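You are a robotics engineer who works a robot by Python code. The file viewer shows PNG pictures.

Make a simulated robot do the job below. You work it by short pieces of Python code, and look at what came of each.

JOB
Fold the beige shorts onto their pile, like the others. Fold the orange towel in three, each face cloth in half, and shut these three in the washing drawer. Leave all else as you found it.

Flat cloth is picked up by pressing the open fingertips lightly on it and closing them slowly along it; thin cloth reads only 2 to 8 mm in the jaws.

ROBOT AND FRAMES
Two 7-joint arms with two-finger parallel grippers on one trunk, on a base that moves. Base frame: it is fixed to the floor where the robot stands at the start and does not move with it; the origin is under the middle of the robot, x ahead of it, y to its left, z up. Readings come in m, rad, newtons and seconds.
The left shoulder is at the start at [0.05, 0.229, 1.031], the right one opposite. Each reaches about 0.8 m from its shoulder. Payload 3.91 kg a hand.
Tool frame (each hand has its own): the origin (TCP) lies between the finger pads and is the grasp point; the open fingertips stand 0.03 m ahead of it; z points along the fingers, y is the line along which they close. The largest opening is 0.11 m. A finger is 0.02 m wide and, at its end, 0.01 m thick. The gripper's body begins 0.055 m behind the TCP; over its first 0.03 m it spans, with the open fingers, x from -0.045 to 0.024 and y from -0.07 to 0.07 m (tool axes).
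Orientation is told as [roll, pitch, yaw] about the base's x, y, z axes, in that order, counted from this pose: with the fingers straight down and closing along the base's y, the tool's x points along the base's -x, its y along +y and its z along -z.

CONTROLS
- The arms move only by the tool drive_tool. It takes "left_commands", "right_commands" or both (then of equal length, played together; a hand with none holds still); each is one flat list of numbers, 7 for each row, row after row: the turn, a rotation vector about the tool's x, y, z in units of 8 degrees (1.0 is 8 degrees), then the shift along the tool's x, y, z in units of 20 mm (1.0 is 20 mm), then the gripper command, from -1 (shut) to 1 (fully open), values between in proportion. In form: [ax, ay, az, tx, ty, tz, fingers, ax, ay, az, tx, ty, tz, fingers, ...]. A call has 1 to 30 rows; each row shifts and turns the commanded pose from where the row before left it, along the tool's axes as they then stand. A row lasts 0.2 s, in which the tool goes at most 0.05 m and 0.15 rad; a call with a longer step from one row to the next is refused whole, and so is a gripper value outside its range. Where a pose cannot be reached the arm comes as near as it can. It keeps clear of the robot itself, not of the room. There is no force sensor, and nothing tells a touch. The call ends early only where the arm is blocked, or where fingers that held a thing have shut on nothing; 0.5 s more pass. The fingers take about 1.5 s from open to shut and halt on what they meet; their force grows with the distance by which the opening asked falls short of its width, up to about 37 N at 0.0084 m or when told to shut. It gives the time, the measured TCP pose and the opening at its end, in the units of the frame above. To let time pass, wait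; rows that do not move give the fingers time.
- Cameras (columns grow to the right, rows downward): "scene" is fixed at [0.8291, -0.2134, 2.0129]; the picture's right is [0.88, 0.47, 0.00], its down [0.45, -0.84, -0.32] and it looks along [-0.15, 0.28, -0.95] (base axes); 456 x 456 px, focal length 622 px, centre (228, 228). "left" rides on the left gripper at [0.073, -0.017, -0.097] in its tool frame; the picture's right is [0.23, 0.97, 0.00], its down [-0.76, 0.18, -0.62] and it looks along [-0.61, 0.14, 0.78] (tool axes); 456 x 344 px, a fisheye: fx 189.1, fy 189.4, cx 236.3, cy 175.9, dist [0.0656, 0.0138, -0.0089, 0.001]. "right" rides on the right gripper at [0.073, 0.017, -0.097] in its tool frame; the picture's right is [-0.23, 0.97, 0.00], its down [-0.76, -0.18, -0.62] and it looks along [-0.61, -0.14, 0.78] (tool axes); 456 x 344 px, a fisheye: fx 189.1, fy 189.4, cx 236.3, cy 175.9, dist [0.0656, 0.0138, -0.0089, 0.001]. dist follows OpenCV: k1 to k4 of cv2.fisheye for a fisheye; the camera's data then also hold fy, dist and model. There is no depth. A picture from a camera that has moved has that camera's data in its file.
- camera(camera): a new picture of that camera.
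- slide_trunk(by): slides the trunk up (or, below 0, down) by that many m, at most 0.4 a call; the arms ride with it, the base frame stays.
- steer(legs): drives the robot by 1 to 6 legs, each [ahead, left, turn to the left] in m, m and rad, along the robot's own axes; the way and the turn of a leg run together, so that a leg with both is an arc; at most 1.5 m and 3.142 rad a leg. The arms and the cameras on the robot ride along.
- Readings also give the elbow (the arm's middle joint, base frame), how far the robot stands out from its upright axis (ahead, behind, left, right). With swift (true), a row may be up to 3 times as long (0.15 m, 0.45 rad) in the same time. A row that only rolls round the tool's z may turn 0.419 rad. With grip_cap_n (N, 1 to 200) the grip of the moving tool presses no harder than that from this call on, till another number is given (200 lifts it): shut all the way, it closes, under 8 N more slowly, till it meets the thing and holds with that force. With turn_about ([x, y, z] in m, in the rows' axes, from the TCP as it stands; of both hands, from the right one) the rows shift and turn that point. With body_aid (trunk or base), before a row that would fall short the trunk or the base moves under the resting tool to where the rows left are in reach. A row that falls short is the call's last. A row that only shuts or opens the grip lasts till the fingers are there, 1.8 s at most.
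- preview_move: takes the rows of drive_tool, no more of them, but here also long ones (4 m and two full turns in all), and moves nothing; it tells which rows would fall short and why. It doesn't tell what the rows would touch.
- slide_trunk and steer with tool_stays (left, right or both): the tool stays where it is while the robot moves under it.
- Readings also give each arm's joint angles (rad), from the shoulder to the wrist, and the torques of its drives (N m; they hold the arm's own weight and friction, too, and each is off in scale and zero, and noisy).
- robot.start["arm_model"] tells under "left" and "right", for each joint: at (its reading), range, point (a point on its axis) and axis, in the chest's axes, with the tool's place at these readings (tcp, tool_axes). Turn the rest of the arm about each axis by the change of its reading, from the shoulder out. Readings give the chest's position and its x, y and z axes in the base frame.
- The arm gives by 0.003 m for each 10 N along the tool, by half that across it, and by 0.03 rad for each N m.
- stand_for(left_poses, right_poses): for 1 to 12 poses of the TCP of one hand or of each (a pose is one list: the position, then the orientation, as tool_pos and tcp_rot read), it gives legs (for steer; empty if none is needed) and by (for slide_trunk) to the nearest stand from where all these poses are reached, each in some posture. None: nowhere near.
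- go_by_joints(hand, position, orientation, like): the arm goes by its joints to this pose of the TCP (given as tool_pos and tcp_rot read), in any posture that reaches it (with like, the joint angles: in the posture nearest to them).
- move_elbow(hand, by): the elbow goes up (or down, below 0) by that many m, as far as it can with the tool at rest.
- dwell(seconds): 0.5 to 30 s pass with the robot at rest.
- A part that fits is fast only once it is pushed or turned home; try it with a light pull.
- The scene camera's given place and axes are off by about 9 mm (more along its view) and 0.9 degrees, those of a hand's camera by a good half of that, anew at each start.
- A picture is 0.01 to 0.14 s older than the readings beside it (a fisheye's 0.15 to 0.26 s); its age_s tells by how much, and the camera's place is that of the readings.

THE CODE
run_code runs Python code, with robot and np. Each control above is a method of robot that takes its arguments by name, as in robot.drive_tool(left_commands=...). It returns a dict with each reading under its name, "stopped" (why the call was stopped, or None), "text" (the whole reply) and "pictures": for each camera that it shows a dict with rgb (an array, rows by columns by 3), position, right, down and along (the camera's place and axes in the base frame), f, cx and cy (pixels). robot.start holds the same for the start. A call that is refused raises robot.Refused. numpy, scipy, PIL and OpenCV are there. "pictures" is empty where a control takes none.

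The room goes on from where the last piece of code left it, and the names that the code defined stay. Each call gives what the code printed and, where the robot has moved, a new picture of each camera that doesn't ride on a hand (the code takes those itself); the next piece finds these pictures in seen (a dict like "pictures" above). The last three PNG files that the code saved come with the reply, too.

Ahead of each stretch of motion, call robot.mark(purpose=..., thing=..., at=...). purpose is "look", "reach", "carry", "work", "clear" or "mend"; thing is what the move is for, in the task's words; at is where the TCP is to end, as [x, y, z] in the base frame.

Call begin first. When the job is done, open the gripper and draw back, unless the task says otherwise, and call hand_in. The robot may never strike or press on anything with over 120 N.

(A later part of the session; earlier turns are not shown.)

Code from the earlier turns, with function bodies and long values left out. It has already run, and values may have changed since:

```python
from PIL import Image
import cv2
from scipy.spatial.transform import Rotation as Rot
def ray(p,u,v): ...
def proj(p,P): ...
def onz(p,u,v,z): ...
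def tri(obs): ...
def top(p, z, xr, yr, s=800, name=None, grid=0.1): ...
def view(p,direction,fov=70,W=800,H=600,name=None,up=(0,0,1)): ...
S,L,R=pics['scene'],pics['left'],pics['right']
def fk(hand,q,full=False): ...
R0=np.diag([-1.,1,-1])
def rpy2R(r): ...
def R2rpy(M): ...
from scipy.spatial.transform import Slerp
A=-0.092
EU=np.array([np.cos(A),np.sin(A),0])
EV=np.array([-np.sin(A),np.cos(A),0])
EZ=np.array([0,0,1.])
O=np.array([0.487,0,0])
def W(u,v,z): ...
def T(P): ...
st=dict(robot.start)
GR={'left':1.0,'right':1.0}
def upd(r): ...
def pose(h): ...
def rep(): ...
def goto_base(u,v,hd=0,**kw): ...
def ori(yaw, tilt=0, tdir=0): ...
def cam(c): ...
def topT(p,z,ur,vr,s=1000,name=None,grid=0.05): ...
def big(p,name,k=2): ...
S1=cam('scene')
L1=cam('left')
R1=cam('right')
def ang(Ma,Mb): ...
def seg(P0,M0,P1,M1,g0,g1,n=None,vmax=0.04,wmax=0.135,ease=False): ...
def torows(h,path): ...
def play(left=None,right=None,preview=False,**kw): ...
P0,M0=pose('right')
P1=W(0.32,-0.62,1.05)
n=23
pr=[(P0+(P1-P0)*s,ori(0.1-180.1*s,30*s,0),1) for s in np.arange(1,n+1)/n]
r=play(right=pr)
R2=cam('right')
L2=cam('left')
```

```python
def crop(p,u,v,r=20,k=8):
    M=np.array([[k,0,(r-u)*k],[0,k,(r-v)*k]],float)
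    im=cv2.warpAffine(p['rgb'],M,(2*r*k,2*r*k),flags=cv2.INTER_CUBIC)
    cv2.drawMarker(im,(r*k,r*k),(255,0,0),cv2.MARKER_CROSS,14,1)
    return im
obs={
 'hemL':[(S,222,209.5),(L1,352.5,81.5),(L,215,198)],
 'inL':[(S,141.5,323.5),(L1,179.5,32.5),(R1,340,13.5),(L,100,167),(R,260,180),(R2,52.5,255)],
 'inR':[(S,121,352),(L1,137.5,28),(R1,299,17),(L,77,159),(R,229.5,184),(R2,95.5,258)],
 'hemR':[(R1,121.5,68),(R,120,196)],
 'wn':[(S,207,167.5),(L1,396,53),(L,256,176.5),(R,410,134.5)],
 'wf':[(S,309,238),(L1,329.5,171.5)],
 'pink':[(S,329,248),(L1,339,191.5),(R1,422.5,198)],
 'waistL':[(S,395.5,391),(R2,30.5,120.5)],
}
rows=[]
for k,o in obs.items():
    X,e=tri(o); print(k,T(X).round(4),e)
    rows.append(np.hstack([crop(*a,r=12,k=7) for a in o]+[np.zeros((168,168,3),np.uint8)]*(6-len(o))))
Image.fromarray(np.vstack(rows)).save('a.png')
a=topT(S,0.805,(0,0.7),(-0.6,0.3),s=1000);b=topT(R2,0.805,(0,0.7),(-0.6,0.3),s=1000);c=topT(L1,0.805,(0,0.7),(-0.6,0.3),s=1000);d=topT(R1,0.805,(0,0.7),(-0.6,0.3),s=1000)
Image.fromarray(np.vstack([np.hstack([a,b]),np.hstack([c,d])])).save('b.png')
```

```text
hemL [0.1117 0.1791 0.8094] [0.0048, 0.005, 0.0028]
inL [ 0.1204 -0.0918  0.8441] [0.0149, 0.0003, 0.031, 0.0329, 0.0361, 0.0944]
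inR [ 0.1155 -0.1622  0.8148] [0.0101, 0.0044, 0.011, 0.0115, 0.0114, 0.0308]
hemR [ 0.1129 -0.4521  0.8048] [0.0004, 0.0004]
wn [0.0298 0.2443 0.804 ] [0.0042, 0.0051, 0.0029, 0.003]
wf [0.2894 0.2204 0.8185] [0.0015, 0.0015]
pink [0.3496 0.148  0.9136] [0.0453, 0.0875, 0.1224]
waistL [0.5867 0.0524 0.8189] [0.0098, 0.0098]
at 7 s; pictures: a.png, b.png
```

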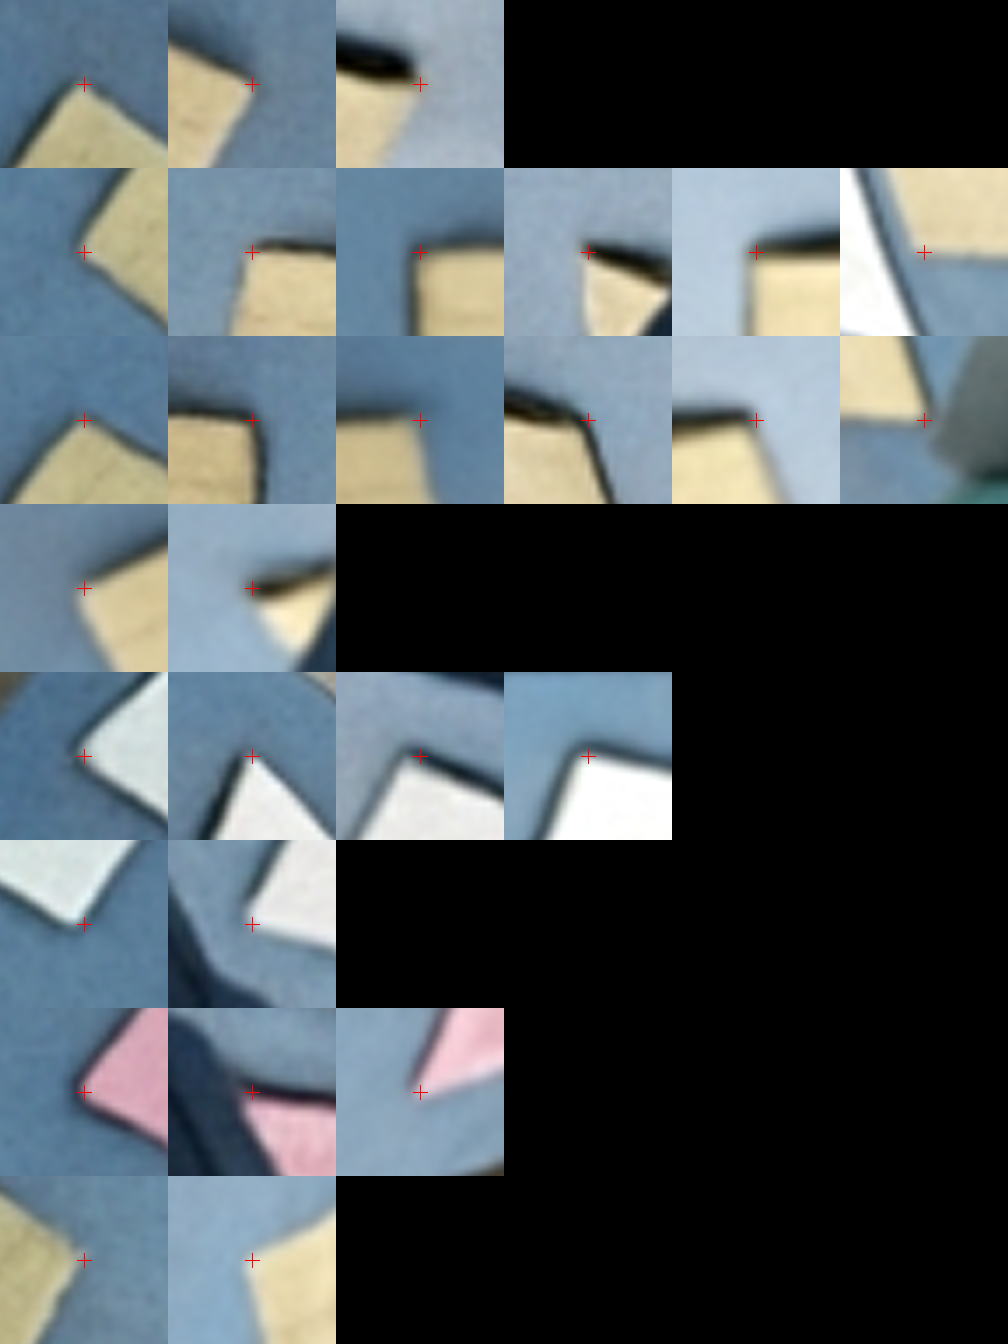

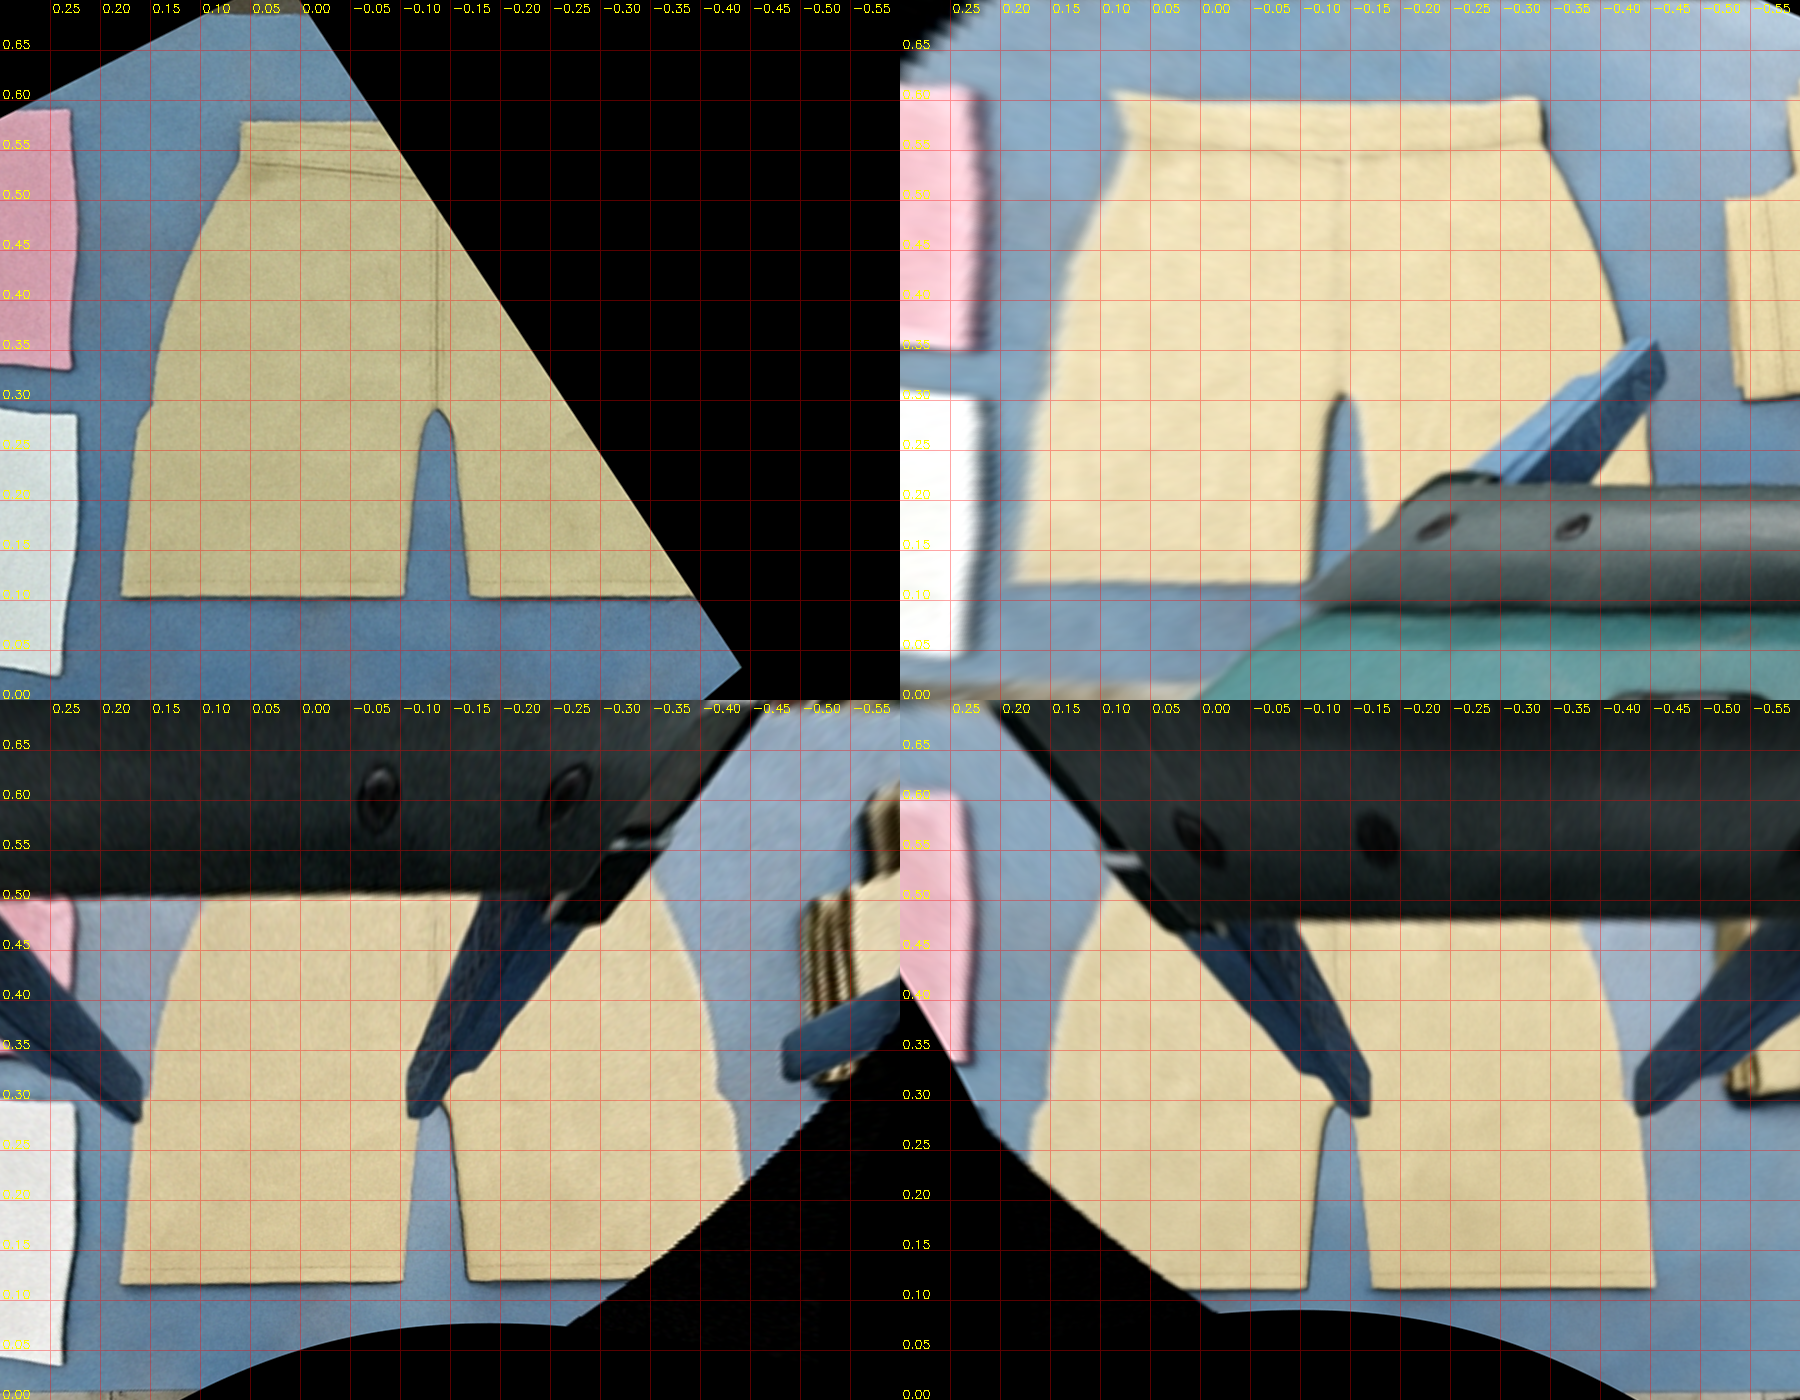

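```python
from scipy.optimize import least_squares
def tv(p,c,r): return proj(p,W(0.7-r/1000,0.3-c/1000,0.805))
O_={ 'hemL':[('S',S,tv(S,121,597)),('R',R2,tv(R2,111,582)),('L',L1,tv(L1,121,583)),('L',L,(214,197.5))],
 'inL':[('S',S,tv(S,404,597)),('R',R2,tv(R2,409,582)),('L',L1,tv(L1,403,582)),('R',R1,tv(R1,408,588)),('L',L,(99.5,167.5)),('R',R,(259.5,181))],
 'inR':[('S',S,tv(S,470,597)),('L',L1,tv(L1,468,580)),('R',R1,tv(R1,472,587)),('L',L,(76,160)),('R',R,(228.5,184.5))],
 'hemR':[('R',R1,tv(R1,755,587)),('R',R,(120.5,197.5))],
 'crotch':[('S',S,tv(S,437,410)),('R',R2,tv(R2,441,394))],
 'waistL':[('S',S,tv(S,241,122)),('R',R2,tv(R2,213,92))],
 'waistR':[('R',R2,tv(R2,638,98))],
 'pinkN':[('S',S,tv(S,71,369)),('R',R1,tv(R1,71,365))],
 'whiteF':[('S',S,tv(S,76,415)),('L',L1,tv(L1,74,402))],
 'whiteN':[('S',S,tv(S,61,676)),('L',L1,tv(L1,62,664)),('L',L,(254,177)),('R',R,(408.5,135))],
}
def adj(p,d):
    q=dict(p); B=np.array([p['right'],p['down'],p['along']]).T
    q['position']=p['position']+B@d[:3]; B2=B@Rot.from_rotvec(d[3:]).as_matrix()
    q['right'],q['down'],q['along']=B2.T; return q
keys=list(O_)
x0=np.concatenate([np.zeros(18),[0.805,0.802]]+[onz(O_[k][0][1],*O_[k][0][2],0.805)[:2] for k in keys])
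def res(x):
    D={'S':x[:6],'L':x[6:12],'R':x[12:18]}; r=[]
    r+=list(D['S']/[.006,.006,.01,.01,.01,.01])
    for c in 'LR': r+=list(D[c]/[.004,.004,.004,.006,.006,.006])
    r.append((x[18]-x[19]-0.003)/0.002)
    for i,k in enumerate(keys):
        X=np.append(x[20+2*i:22+2*i],x[18] if i<7 else x[19])
        for c,p,uv in O_[k]: r+=list((proj(adj(p,D[c]),X)-uv)/0.8)
    return np.array(r)
sol=least_squares(res,x0); x=sol.x
CD={'scene':x[:6],'left':x[6:12],'right':x[12:18]}
print({k:v.round(4) for k,v in CD.items()},x[18:20],np.sqrt(np.mean(sol.fun**2)))
for i,k in enumerate(keys): print(k,T(np.append(x[20+2*i:22+2*i],0)).round(4))
def camc(c): return adj(cam(c),CD[c])
Sa=adj(S,CD['scene']); R2a=adj(R2,CD['right']); R1a=adj(R1,CD['right']); L1a=adj(L1,CD['left']); La=adj(L,CD['left']); Ra=adj(R,CD['right'])
for nm,o in {'waist far':[(R2a,188,79),(L1a,40.5,179),(La,22,216)],'fold near':[(R2a,347,132),(R1a,69,199)],'waist near':[(R2a,216.5,172),(R1a,126,172.5)]}.items():
    X,e=tri(o); print(nm,T(X).round(3),e)
Image.fromarray(S1['rgb']).crop((0,80,200,420)).resize((700,1190),Image.LANCZOS).save('a.png')
im=np.hstack([crop(R2,188,79,20,8),crop(L1,40.5,179,20,8),crop(L,22,216,20,8)]);im2=np.hstack([crop(R2,216.5,172,20,8),crop(R1,126,172.5,20,8),crop(R1,69,199,20,8)])
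Image.fromarray(np.vstack([im,im2])).save('b.png')
```

```text
{'scene': array([ 0.0019,  0.0008, -0.0121, -0.0052,  0.0091, -0.0043]), 'left': array([-0.0005,  0.0015, -0.0019,  0.0001, -0.0073,  0.005 ]), 'right': array([ 0.0002,  0.0017,  0.0041, -0.0046,  0.0005,  0.0079])} [0.80369812 0.80247565] 0.710110112687778
hemL [0.1193 0.1794 0.    ]
inL [ 0.1182 -0.1053  0.    ]
inR [ 0.1187 -0.1713  0.    ]
hemR [ 0.1183 -0.4527  0.    ]
crotch [ 0.3064 -0.1387  0.    ]
waistL [0.5987 0.0618 0.    ]
waistR [ 0.5968 -0.3428  0.    ]
pinkN [0.347 0.233 0.   ]
whiteF [0.302  0.2269 0.    ]
whiteN [0.0377 0.242  0.    ]
waist far [ 0.487 -0.532  0.822] [0.0009, 0.0209, 0.0205]
fold near [ 0.33  -0.804  0.818] [0.0064, 0.0064]
waist near [ 0.301 -0.547  0.817] [0.0025, 0.0025]
at 7 s; pictures: a.png, b.png
```

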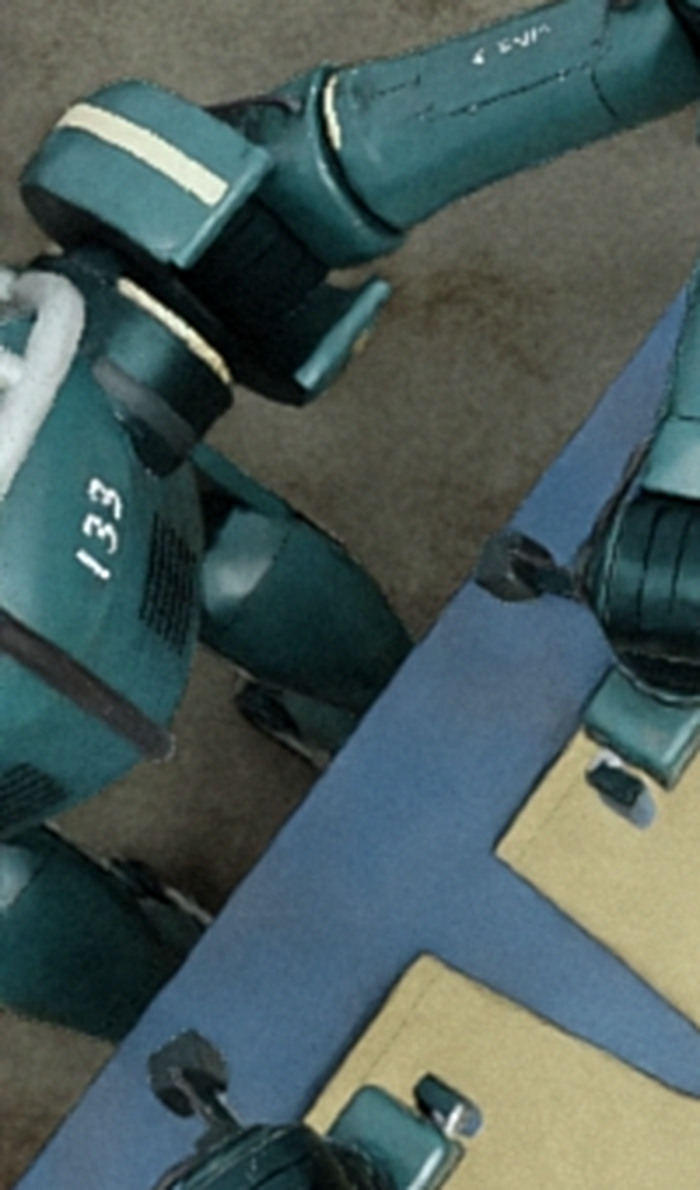

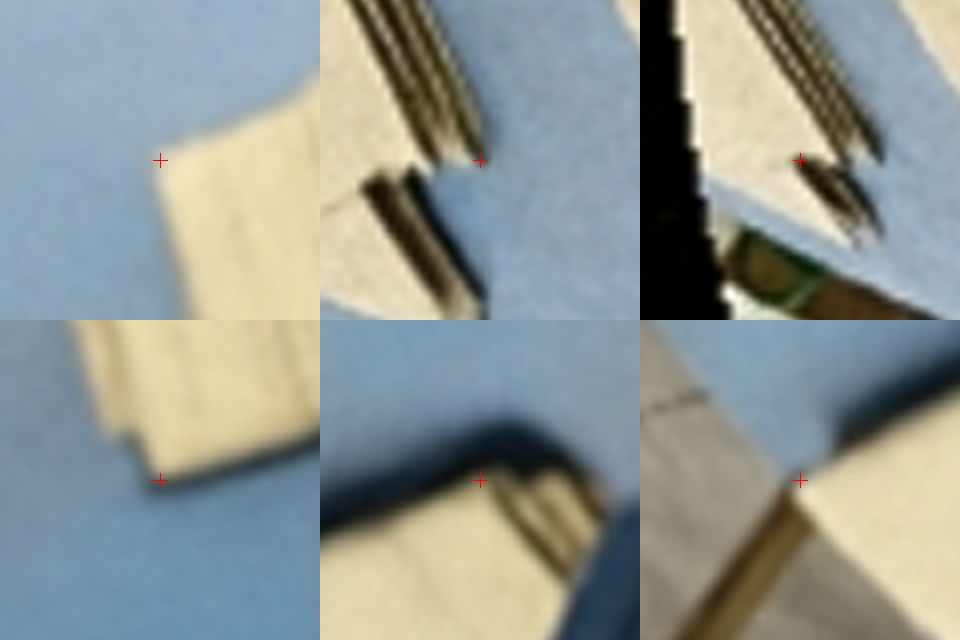

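```python
for nm,o in {'waist far':[(R2a,188,79),(L1a,35,179.5),(La,27.5,216)],'waist near':[(R2a,216.5,171),(R1a,127.5,171.5)]}.items():
    X,e=tri(o); print(nm,T(X).round(3),e)
for z in (0.9,1.0,1.1): print('chest front',T(onz(Sa,49,294,z)).round(3))
ZT=0.799
def tcp_from_tip(Pt,M):
    # Pt: lowest edge of the fingertips (midway between the fingers)
    sx=-np.sign(M[2,0])*min(1,abs(M[2,0])/0.25)
    return Pt-0.03*M[:,2]-0.008*sx*M[:,0]
def tipof(h):
    P,M=pose(h); return P+(P-tcp_from_tip(P,M))
def emu(path,u,v,hd):
    x,y,th=st['robot x, y, heading']; Rz=Rot.from_euler('z',th-(A+hd)).as_matrix(); B=W(u,v,0)
    return [(np.array([x,y,0])+Rz@(P-B),Rz@M,g) for P,M,g in path]
def K(u,v,z,yaw,tilt,tdir,g=1):
    M=ori(yaw,tilt,tdir); return (tcp_from_tip(W(u,v,z),M),M,g)
def chk(path,h,u,v,hd):
    out=[]
    for P,M,g in path:
        w=P-0.19*M[:,2]; Rz=Rot.from_euler('z',A+hd).as_matrix(); B=W(u,v,0)
        wr=Rz.T@(w-B); sh=np.array([0.05,0.229 if h=='left' else -0.229,st['chest position'][2]])
        out.append((wr.round(2).tolist(),round(float(np.linalg.norm(wr-sh)),3)))
    print(h,out)
for hd,u0,v0,ride in [(-20,-0.19,0.05,0.17),(-25,-0.195,0.05,0.17)]:
    hd=np.radians(hd)
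    P0,M0=pose('left')
    lf=[K(0.562,0.02,0.90,155,40,-25),K(0.562,0.02,ZT,155,40,-25),K(0.552,0.0,ZT,155,40,-25),K(0.552,-0.139+ride/2,ZT+0.09,160,40,-15)]
    rt=[K(0.158,0.135,0.90,-155,15,25),K(0.158,0.135,ZT,-155,15,25),K(0.169,0.112,ZT,-155,15,25),K(0.169,-0.139+ride/2,ZT+0.19,-175,25,70)]
    chk(lf,'left',u0,v0,hd);chk(rt,'right',u0,v0,hd)
    lf2=[K(0.552,-0.139-ride/2,ZT+0.09,160,40,-15),K(0.552,-0.278,ZT+0.012,175,42,-5)]
    rt2=[K(0.169,-0.139-ride/2,ZT+0.19,-175,25,70),K(0.169,-0.39,ZT+0.012,-200,35,70)]
    chk(lf2,'left',u0,v0-ride,hd);chk(rt2,'right',u0,v0-ride,hd)
    r=play(left=emu(lf,u0,v0,hd)+emu(lf2[1:],u0,v0-ride,hd),right=emu(rt,u0,v0,hd)+emu(rt2[1:],u0,v0-ride,hd),preview=True)
```

```text
waist far [ 0.49  -0.532  0.819] [0.0021, 0.0019, 0.0006]
waist near [ 0.302 -0.547  0.812] [0.0025, 0.0025]
chest front [-0.031 -0.16   0.9  ]
chest front [ 0.004 -0.163  1.   ]
chest front [ 0.039 -0.165  1.1  ]
left [([0.58, 0.24, 1.07], 0.534), ([0.58, 0.24, 0.97], 0.535), ([0.58, 0.22, 0.97], 0.533), ([0.6, 0.14, 1.06], 0.556)]
right [([0.26, 0.16, 1.11], 0.455), ([0.26, 0.16, 1.01], 0.448), ([0.28, 0.15, 1.01], 0.441), ([0.38, -0.07, 1.19], 0.399)]
left [([0.6, 0.14, 1.06], 0.556), ([0.61, 0.07, 0.98], 0.589)]
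right [([0.38, -0.07, 1.19], 0.399), ([0.43, -0.26, 0.99], 0.383)]
every row is in reach
left [([0.56, 0.29, 1.07], 0.519), ([0.56, 0.29, 0.97], 0.521), ([0.56, 0.27, 0.97], 0.518), ([0.59, 0.2, 1.06], 0.54)]
right [([0.25, 0.19, 1.11], 0.471), ([0.25, 0.19, 1.01], 0.464), ([0.27, 0.17, 1.01], 0.459), ([0.39, -0.03, 1.19], 0.422)]
left [([0.59, 0.2, 1.06], 0.54), ([0.61, 0.12, 0.98], 0.573)]
right [([0.39, -0.03, 1.19], 0.422), ([0.46, -0.22, 0.99], 0.407)]
every row is in reach
at 7 s; pictures: scene
```

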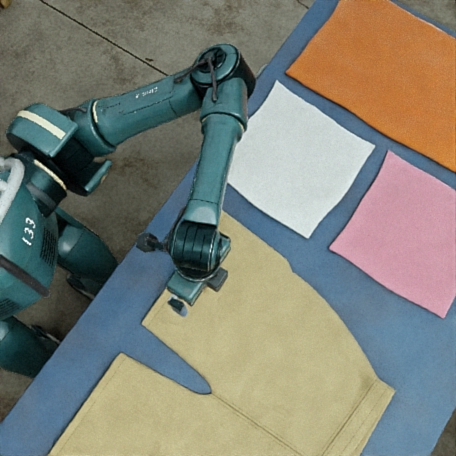

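```python
from scipy.interpolate import PchipInterpolator
def gw(w): return 2*w/0.11-1
def spline(h,keys,ts=None,n=None,ease=0.6,start=None):
    # keys: list of (P,M,g); smooth path from the present pose
    P0,M0=pose(h) if start is None else start[:2]
    g0=GR[h] if start is None else start[2]
    ks=[(P0,M0,g0)]+list(keys)
    if ts is None:
        d=[max(np.linalg.norm(b[0]-a[0])/0.045,ang(a[1],b[1])/0.14,0.3) for a,b in zip(ks,ks[1:])]
        ts=np.cumsum(d)/np.sum(d)
    ts=np.concatenate([[0],ts])
    fP=PchipInterpolator(ts,np.array([k[0] for k in ks])); fR=Slerp(ts,Rot.from_matrix(np.array([k[1] for k in ks])))
    for nn in ([n] if n else range(2,200)):
        s=np.arange(1,nn+1)/nn; s=np.clip((1-ease)*s+ease*(3*s**2-2*s**3),0,ts[-1])
        path=[(fP(x),fR(x).as_matrix(),float(np.interp(x,ts,[k[2] for k in ks]))) for x in s]
        pp=[ks[0]]+path
        if n or (max(np.linalg.norm(b[0]-a[0]) for a,b in zip(pp,pp[1:]))<0.047 and max(ang(a[1],b[1]) for a,b in zip(pp,pp[1:]))<0.145): return path
def both(kl,kr,tl=None,tr=None,nmin=0,ease=0.6):
    n=max(len(spline('left',kl,tl,ease=ease)),len(spline('right',kr,tr,ease=ease)),nmin)
    return spline('left',kl,tl,n,ease),spline('right',kr,tr,n,ease)
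robot.mark(purpose='reach',thing='beige shorts, left waist and hem corners',at=W(0.56,0.02,0.86).tolist())
r=goto_base(-0.197,0.04,np.radians(-22)); rep()
g5=gw(0.052)
print(T(pose('left')[0]),T(pose('right')[0]))
kl=[K(0.40,0.03,0.97,66,20,-25,0.5),K(0.555,0.022,0.89,150,40,-25,g5),K(0.562,0.020,0.83,155,40,-25,g5)]
kr=[K(0.20,-0.15,0.97,-175,12,0,0.5),K(0.16,0.12,0.88,-156,0,25,g5),K(0.158,0.135,0.83,-155,0,25,g5)]
pl,pr=both(kl,kr,[0.45,0.88,1],[0.52,0.88,1],ease=0.2); print(len(pl))
r=play(pl,pr,preview=True)
```

```text
t 9.9 base [0.293, 0.0573, -0.478] T [-0.198  0.039] chest [0.2942, 0.0576, 1.0309]
left T [0.2218 0.0457 1.0093] z [-0.  0. -1.] x [-0.89  0.46  0.  ] w 0.11 q [ 2.13  0.76 -1.69  1.92 -1.09  1.69 -1.97] tau [8.94, -2.19, 6.06, -2.78, -0.03, -0.02, -0.08]
right T [ 0.1009 -0.574   1.0496] z [ 0.44 -0.24 -0.87] x [ 0.76 -0.41  0.5 ] w 0.11 q [ 2.23  1.25 -1.82  1.54 -1.53  1.46  0.29] tau [9.36, -7.98, 5.12, -1.25, -0.2, -0.57, -0.07]
[0.2218421  0.04567385 1.0093    ] [ 0.10085653 -0.57396158  1.0496    ]
27
right hand would fall short: row 25, 26 (row 25: joint 2 at its end (1 is at the shoulder); short by 0.015 m and 0.017 rad; no clear posture reaches the last pose from here; it does with the base 0.071 m ahead and 0.071 to the left; it does with the tool turned by [0.244, 0.087, 0.0] rad about the base axes; with body_aid the robot looks for a place from which the rows are in reach)
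at 10 s; pictures: scene
```

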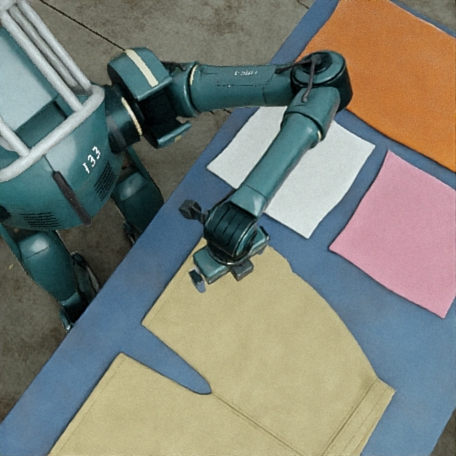

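```python
for tilt,td in [(15,25),(20,30),(22,35)]:
    kr=[K(0.20,-0.15,0.97,-175,20,10,0.5),K(0.16,0.12,0.88,-180+td,tilt,td,g5),K(0.158,0.135,0.83,-180+td,tilt,td,g5)]
    pl,pr=both(kl,kr,[0.45,0.88,1],[0.52,0.88,1],ease=0.2); print(len(pl))
    r=play(pl+[K(0.562,0.020,0.795,155,40,-25,g5)],pr+[K(0.158,0.14,0.795,-180+td,tilt,td,g5)],preview=True)
```

```text
27
every row is in reach
27
every row is in reach
27
every row is in reach
at 10 s; pictures: scene
```

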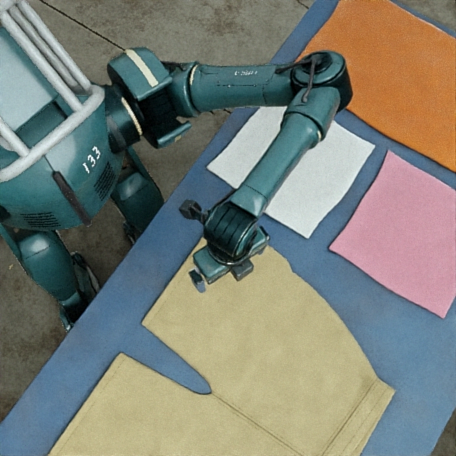

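```python
tilt,td=20,30
kr=[K(0.20,-0.15,0.97,-175,20,10,0.5),K(0.16,0.12,0.88,-180+td,tilt,td,g5),K(0.158,0.135,0.83,-180+td,tilt,td,g5)]
pl,pr=both(kl,kr,[0.45,0.88,1],[0.52,0.88,1],ease=0.2)
r=play(pl,pr); rep()
def snap(k=2,name='a.png'):
    global Lc,Rc,Sc
    Lc,Rc,Sc=camc('left'),camc('right'),camc('scene')
    im=Image.fromarray(np.hstack([Lc['rgb'],Rc['rgb']])); im.resize((im.width*k,im.height*k),Image.LANCZOS).save(name)
snap()
a=topT(Lc,0.803,(0.5,0.7),(-0.08,0.14),s=3000,grid=0.02); b=topT(Rc,0.803,(0.08,0.28),(0.04,0.26),s=3000,grid=0.02)
Image.fromarray(np.hstack([a[:600],b[:600]])).save('b.png')
```

```text
left err [ 0.4  0.7 -0.4] 0.003 w 0.0521
right err [ 0.6  0.6 -0.2] 0.004 w 0.053
t 15.7 base [0.2931, 0.0575, -0.478] T [-0.198  0.039] chest [0.2945, 0.0584, 1.0312]
left T [0.5504 0.0263 0.8577] z [ 0.56 -0.32 -0.76] x [ 0.66 -0.38  0.64] w 0.0521 q [ 1.74  0.64 -1.98  1.19 -1.75  0.74  0.69] tau [14.22, -1.26, 6.36, -1.63, -0.4, -0.64, -0.05]
right T [0.1561 0.1343 0.8607] z [ 0.31  0.14 -0.94] x [0.85 0.39 0.34] w 0.053 q [ 1.96 -0.34 -1.78  1.63 -1.54  1.05  1.1 ] tau [9.63, 3.42, 4.52, -2.15, -0.43, -0.2, -0.05]
at 16 s; pictures: scene, a.png, b.png
```

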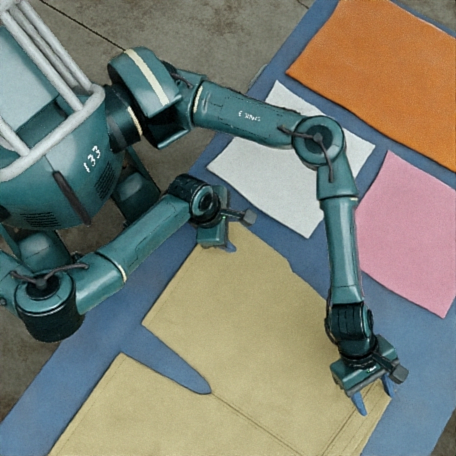

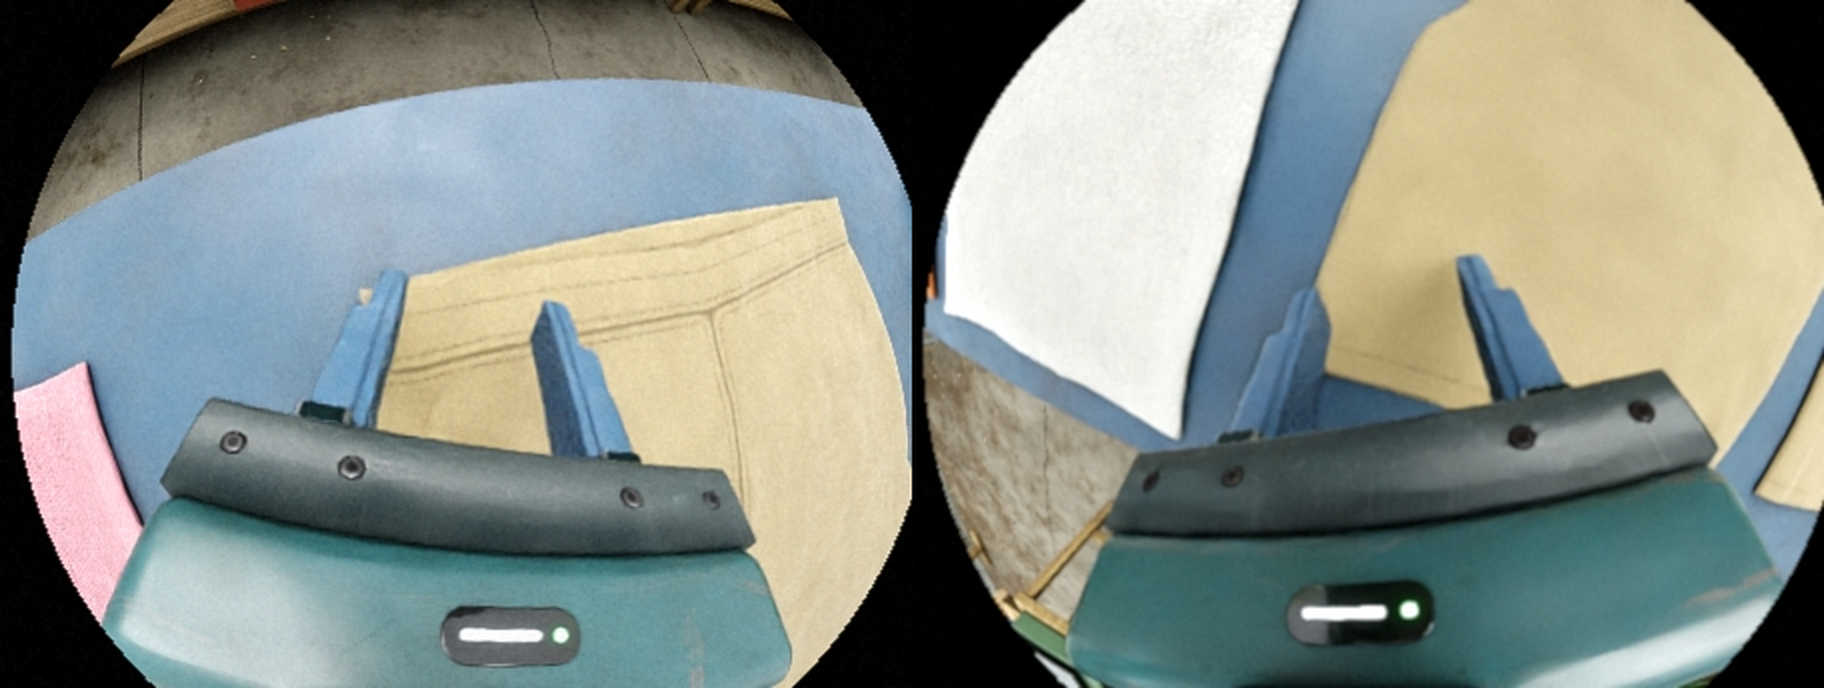

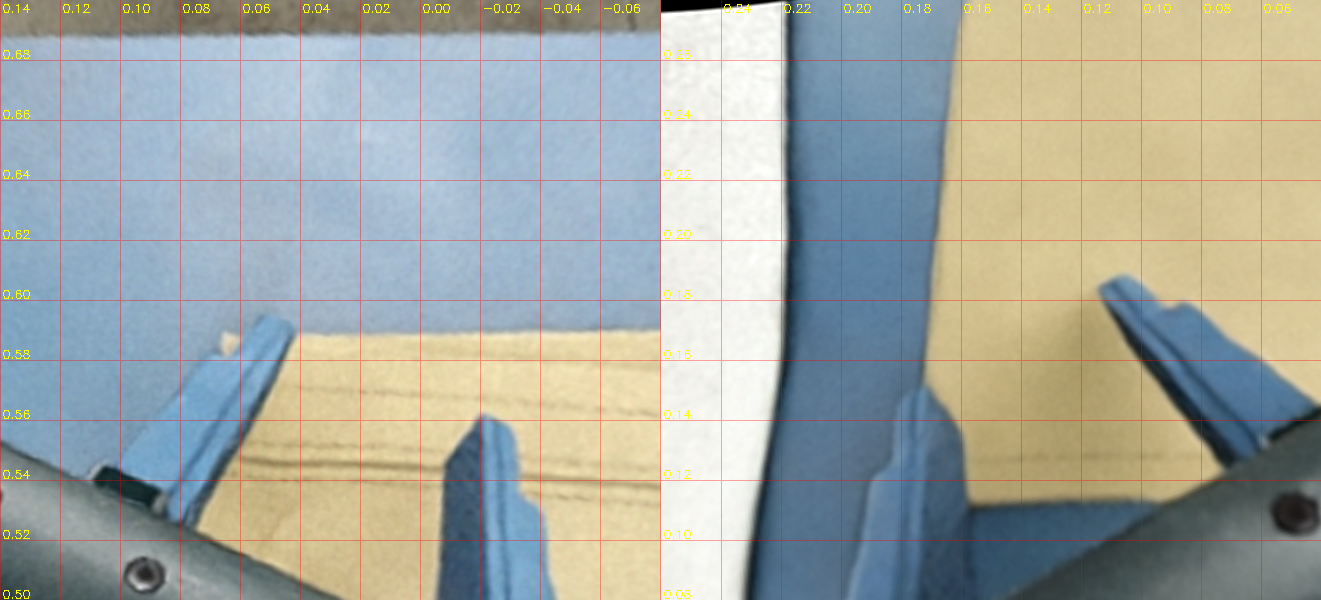

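```python
def force(h,tau0):
    q=st[h+'_joint angles']; P,M,pts,axs=fk(h,q,True); C=np.array(st['chest axes']).T
    th=st['robot x, y, heading'][2]; Rz=Rot.from_euler('z',th).as_matrix()
    tip=P+0.03*M[:,2]; J=np.array([np.cross(a,tip-p) for a,p in zip(axs,pts)])
    dt=np.array(st[h+'_joint torques'])-tau0; w=1/np.array([.5,.5,.4,.3,.1,.1,.1])
    F=np.linalg.lstsq(J*w[:,None],-dt*w,rcond=None)[0]; Fz=-(J[:,2]*w)@(dt*w)/((J[:,2]*w)@(J[:,2]*w))
    return (Rz@F).round(1),round(float(Fz),1)
KL=lambda z,g=g5:K(0.553,0.023,z,155,40,-25,g)
KR=lambda z,g=g5:K(0.150,0.132,z,-150,20,30,g)
robot.mark(purpose='reach',thing='beige shorts, left waist and hem corners',at=KL(0.8)[0].tolist())
pl,pr=both([KL(0.808)],[KR(0.808)],nmin=3)
play(pl,pr); t0={h:np.array(st[h+'_joint torques']) for h in GR}; print(t0)
zz={'left':0.808,'right':0.808}; done={'left':False,'right':False}
for i in range(5):
    a={}
    for h,KK in (('left',KL),('right',KR)):
        if not done[h]: zz[h]-=0.003; a[h]=[KK(zz[h])]
    if not a: break
    play(**a)
    for h in a:
        F=force(h,t0[h]); print('   ',h,round(zz[h],4),T(tipof(h)).round(4),F,(np.array(st[h+'_joint torques'])-t0[h]).round(2))
        if F[1]>2.5 or tipof(h)[2]-zz[h]>0.0015: done[h]=True
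snap()
```

```text
left err [-0.6 -0.   0.2] 0.002 w 0.0521
right err [-0.5 -0.2 -0. ] 0.002 w 0.053
{'left': array([14.46, -1.41,  6.71, -2.13, -0.26, -0.48, -0.15]), 'right': array([ 9.56,  4.24,  5.17, -1.77, -0.21, -0.16, -0.15])}
left err [0.1 0.5 0.2] 0.002 w 0.0521
right err [0.6 0.1 0.4] 0.007 w 0.0502
    left 0.805 [0.5531 0.0235 0.8052] (array([-0.4,  0.7,  1. ]), 0.4) [-0.61  0.01 -0.24  0.61 -0.09 -0.05  0.06]
    right 0.805 [0.1505 0.1323 0.8054] (array([-1.2, -0.7,  2.8]), 1.0) [ 0.02 -0.63 -0.89 -0.08 -0.04 -0.06  0.07]
left err [ 0.3 -0.6  0.9] 0.007 w 0.0521
right err [-0.1  0.2  2.9] 0.011 w 0.0502
    left 0.802 [0.5533 0.0226 0.8028] (array([-0.2,  0.6,  1.2]), 0.8) [-0.65  0.17 -0.5   0.66 -0.02 -0.04  0.1 ]
    right 0.802 [0.15   0.1324 0.8049] (array([-1.3, -0.2,  8.3]), 6.7) [-1.36 -1.27 -2.77  0.83  0.19  0.24 -0.02]
left err [-0.  -0.1  2.8] 0.006 w 0.0521
    left 0.799 [0.5531 0.0227 0.8018] (array([1. , 0.4, 5. ]), 5.3) [-3.45  0.07 -1.95  1.41  0.38  0.43  0.19]
at 19 s; pictures: scene, a.png
```

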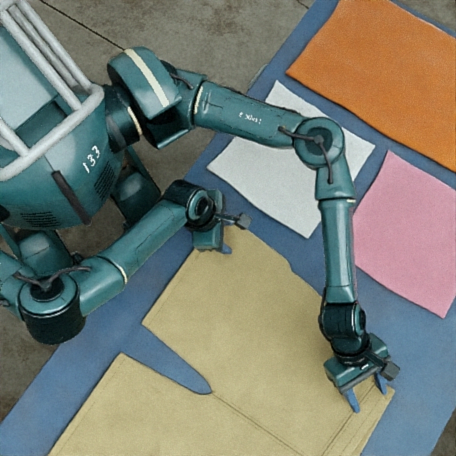

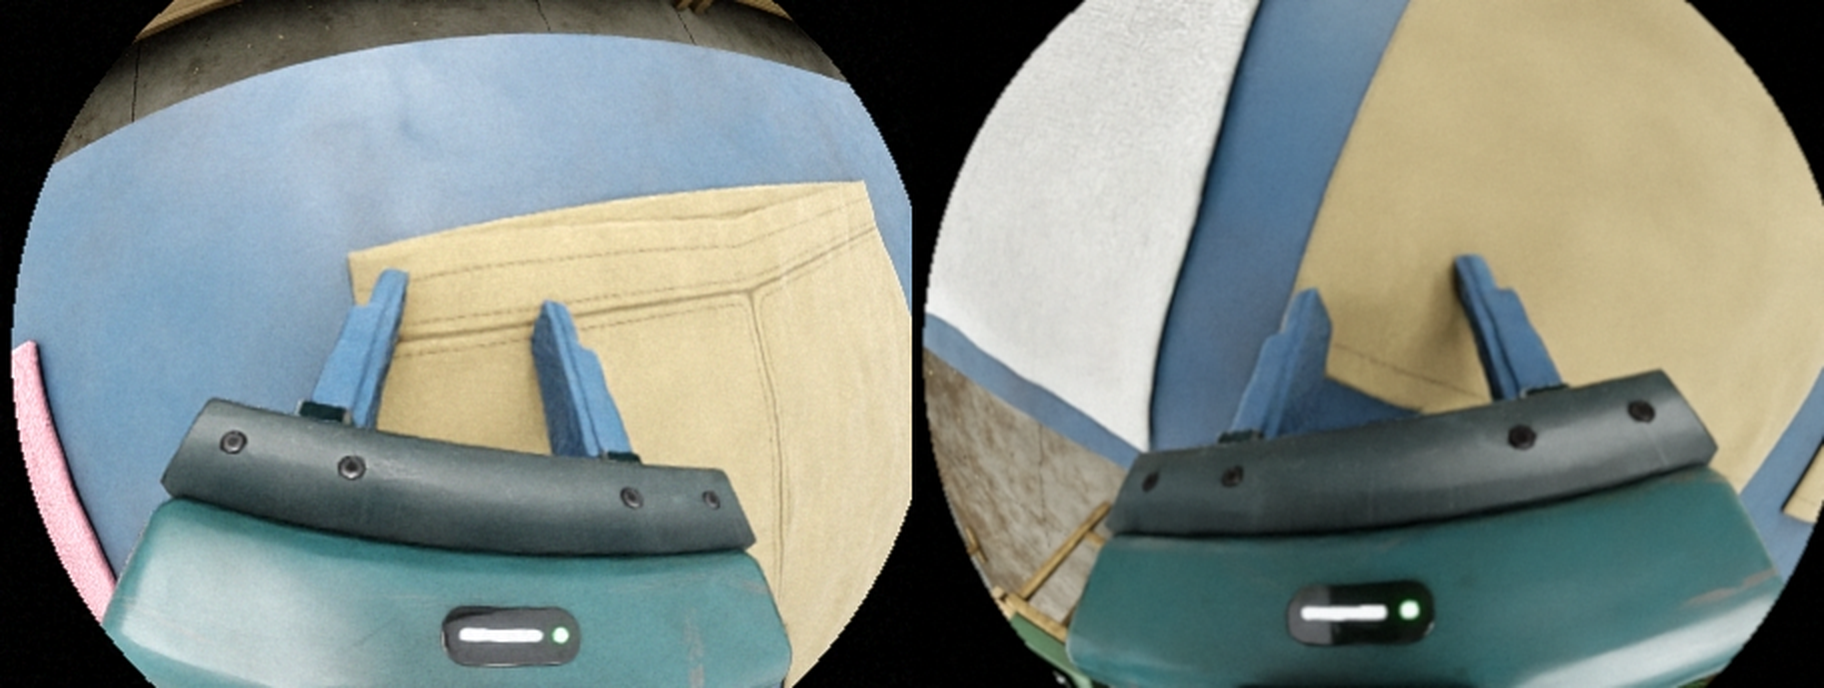

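```python
def evec(td): a=np.radians(td); return -np.sin(a)*EU+np.cos(a)*EV
eL,eR=evec(-25),evec(30)
def closing(h,w0,w1,e,n,dz=0,share=0.5):
    P,M=pose(h); return [(P-e*share*(w0-w)+EZ*dz,M,gw(max(w,0))) for w in np.linspace(w0,w1,n+1)[1:]]
robot.mark(purpose='work',thing='beige shorts: pinch the left edge',at=(pose('left')[0]-0.024*eL).tolist())
play(closing('left',0.052,0.028,eL,5),closing('right',0.051,0.028,eR,5))
for h in GR: print(h,T(tipof(h)).round(4),force(h,t0[h]))
snap()
```

```text
left err [ 0.1  1.1 -0.5] 0.006 w 0.0272
right err [-0.7  1.3  0.2] 0.002 w 0.0281
left [0.5482 0.0129 0.8014] (array([-0.2,  2.4,  6.2]), 4.9)
right [0.1551 0.1235 0.8051] (array([-2.3,  1.2,  8.2]), 6.4)
at 21 s; pictures: scene, a.png
```

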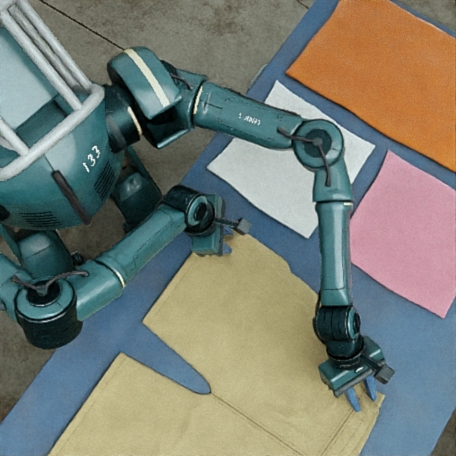

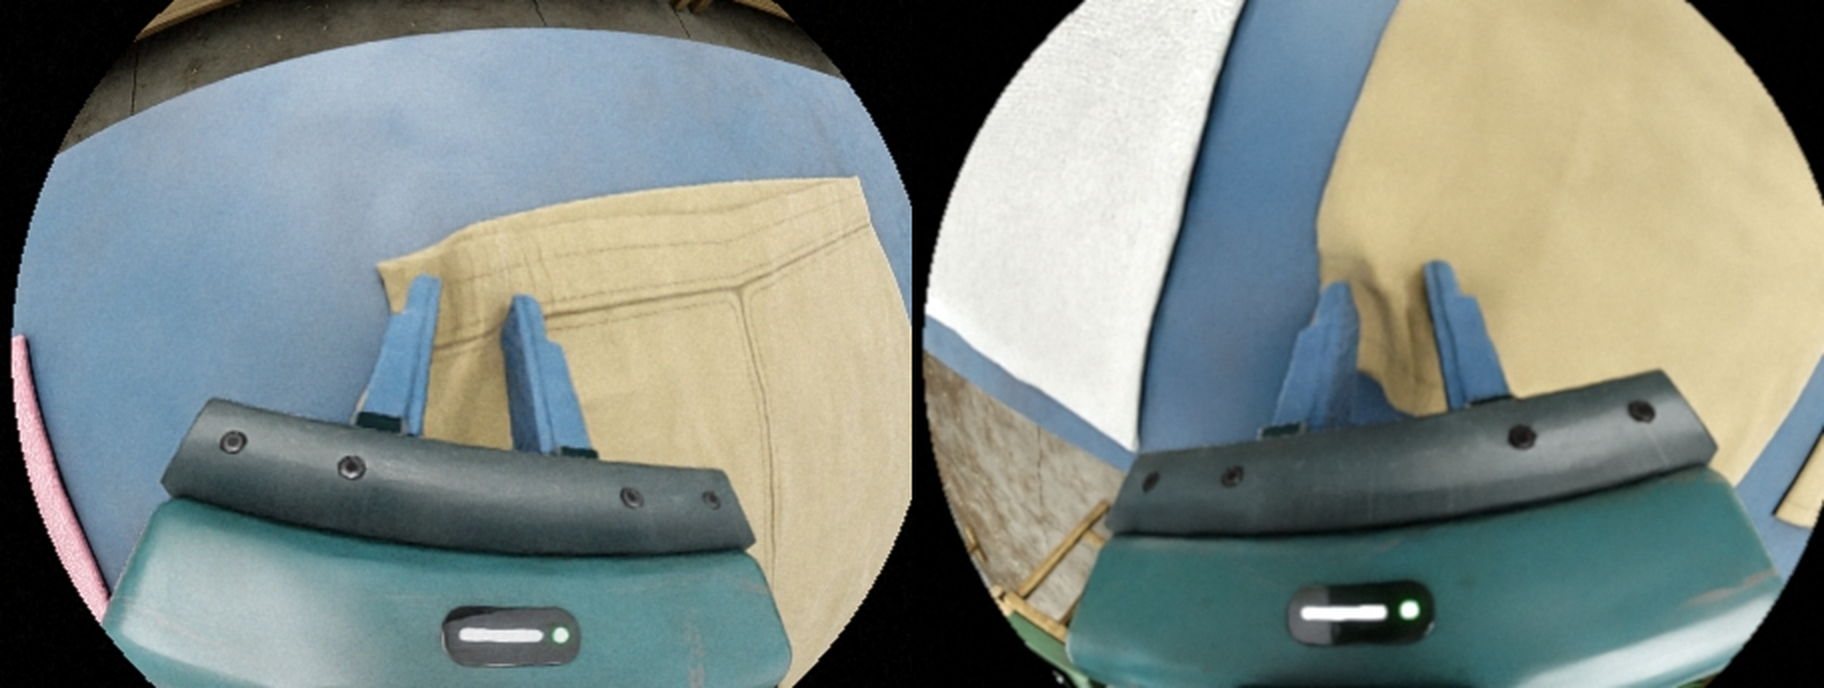

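```python
pl=closing('left',0.027,0.0,eL,5,share=0.45); pr=closing('right',0.028,0.0,eR,5,share=0.45)
play(pl+[pl[-1]],pr+[pr[-1]])
for h in GR: print(h,T(tipof(h)).round(4),force(h,t0[h]))
snap()
VC=-0.139; ride=0.17
kl=[K(0.543,-0.012,0.84,156,40,-24,-1),K(0.543,VC+ride/2,0.893,160,40,-15,-1)]
kr=[K(0.162,0.085,0.865,-152,22,35,-1),K(0.165,VC+ride/2,0.99,-175,28,70,-1)]
pl,pr=both(kl,kr,[0.35,1],[0.35,1],nmin=10); print(len(pl))
r=play(pl,pr,preview=True)
```

```text
left err [ 0.3 -0.2  0.5] 0.006 w 0.0068
right err [-0.8  0.2  0.1] 0.012 w 0.0053
left [0.5433 0.0017 0.8018] (array([-1.3,  2.2,  6.7]), 4.9)
right [0.1608 0.1129 0.8052] (array([-2.5,  1.3,  9.4]), 7.4)
10
every row is in reach
at 22 s; pictures: scene, a.png
```

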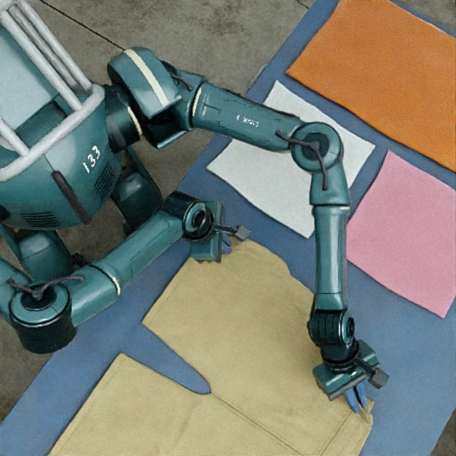

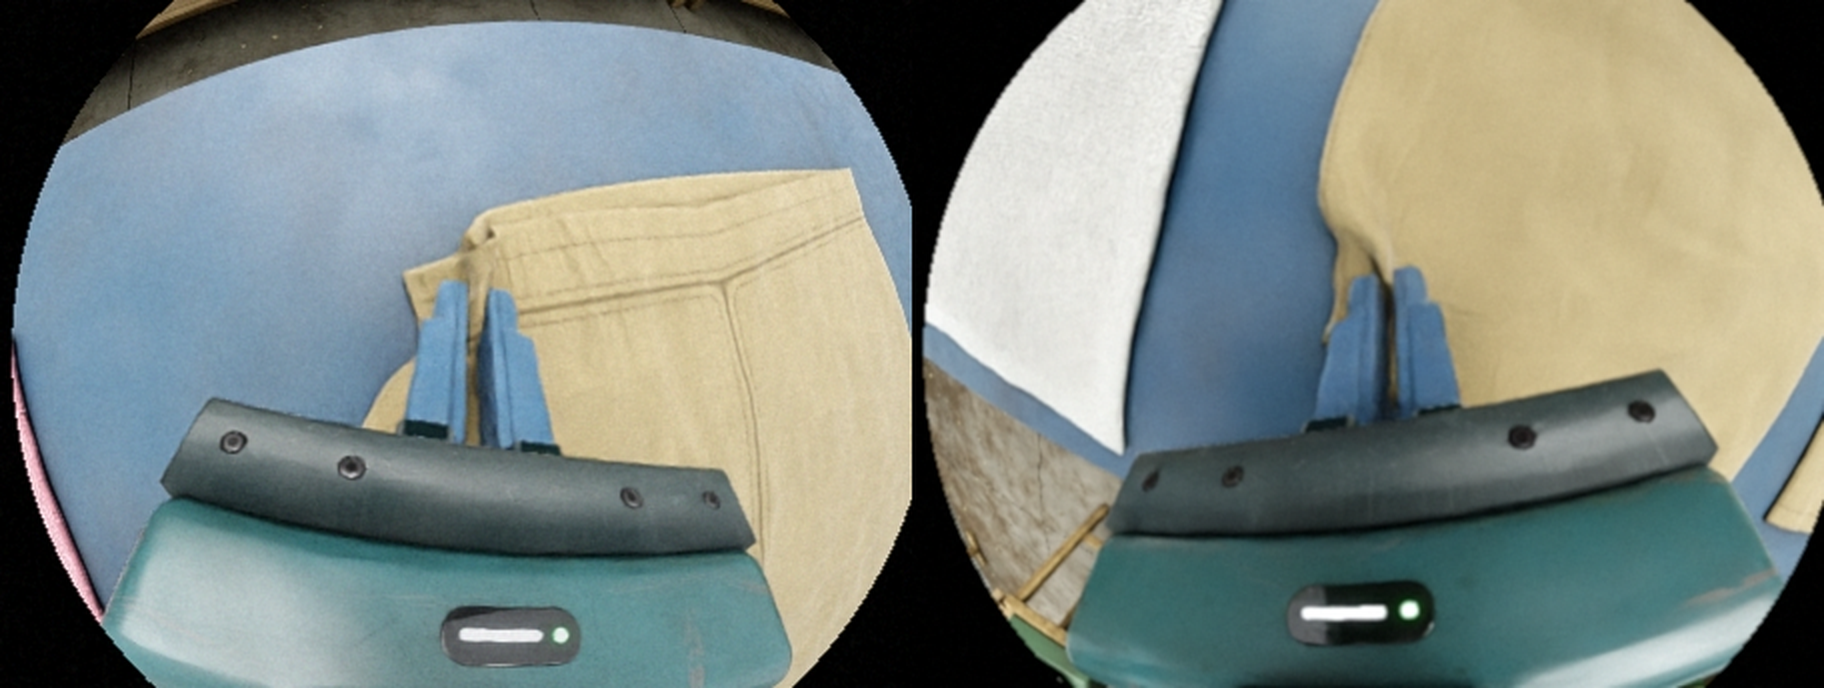

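```python
robot.mark(purpose='work',thing='beige shorts: fold left half over the right',at=kl[-1][0].tolist())
kl=[K(0.545,-0.012,0.843,156,40,-24,-1),K(0.547,VC+ride/2,0.896,160,40,-15,-1)]
kr=[K(0.160,0.085,0.868,-152,22,35,-1),K(0.160,VC+ride/2,0.993,-175,28,70,-1)]
pl,pr=both(kl,kr,[0.35,1],[0.35,1],nmin=10)
play(pl,pr); rep(); snap(); big(Sc,'b.png')
```

```text
left err [ 0.1 -0.4 -3.5] 0.007 w 0.0047
right err [ 2.5  0.2 -1.5] 0.009 w 0.0034
t 24.6 base [0.293, 0.0575, -0.478] T [-0.198  0.039] chest [0.2942, 0.0583, 1.0303]
left T [ 0.5342 -0.0516  0.9206] z [ 0.6  -0.23 -0.77] x [ 0.69 -0.35  0.64] w 0.0047 q [ 1.83  0.4  -1.97  1.08 -1.76  0.96  0.85] tau [15.08, -0.31, 5.8, -2.45, -0.66, -0.6, -0.07]
right T [ 0.1639 -0.0665  1.0192] z [ 0.19  0.42 -0.89] x [ 0.98 -0.04  0.19] w 0.0034 q [ 1.97  0.43 -1.51  1.82 -1.07  1.22  0.93] tau [12.65, 0.22, 4.78, -2.45, -0.01, -0.62, -0.03]
at 26 s; pictures: scene, a.png, b.png
```

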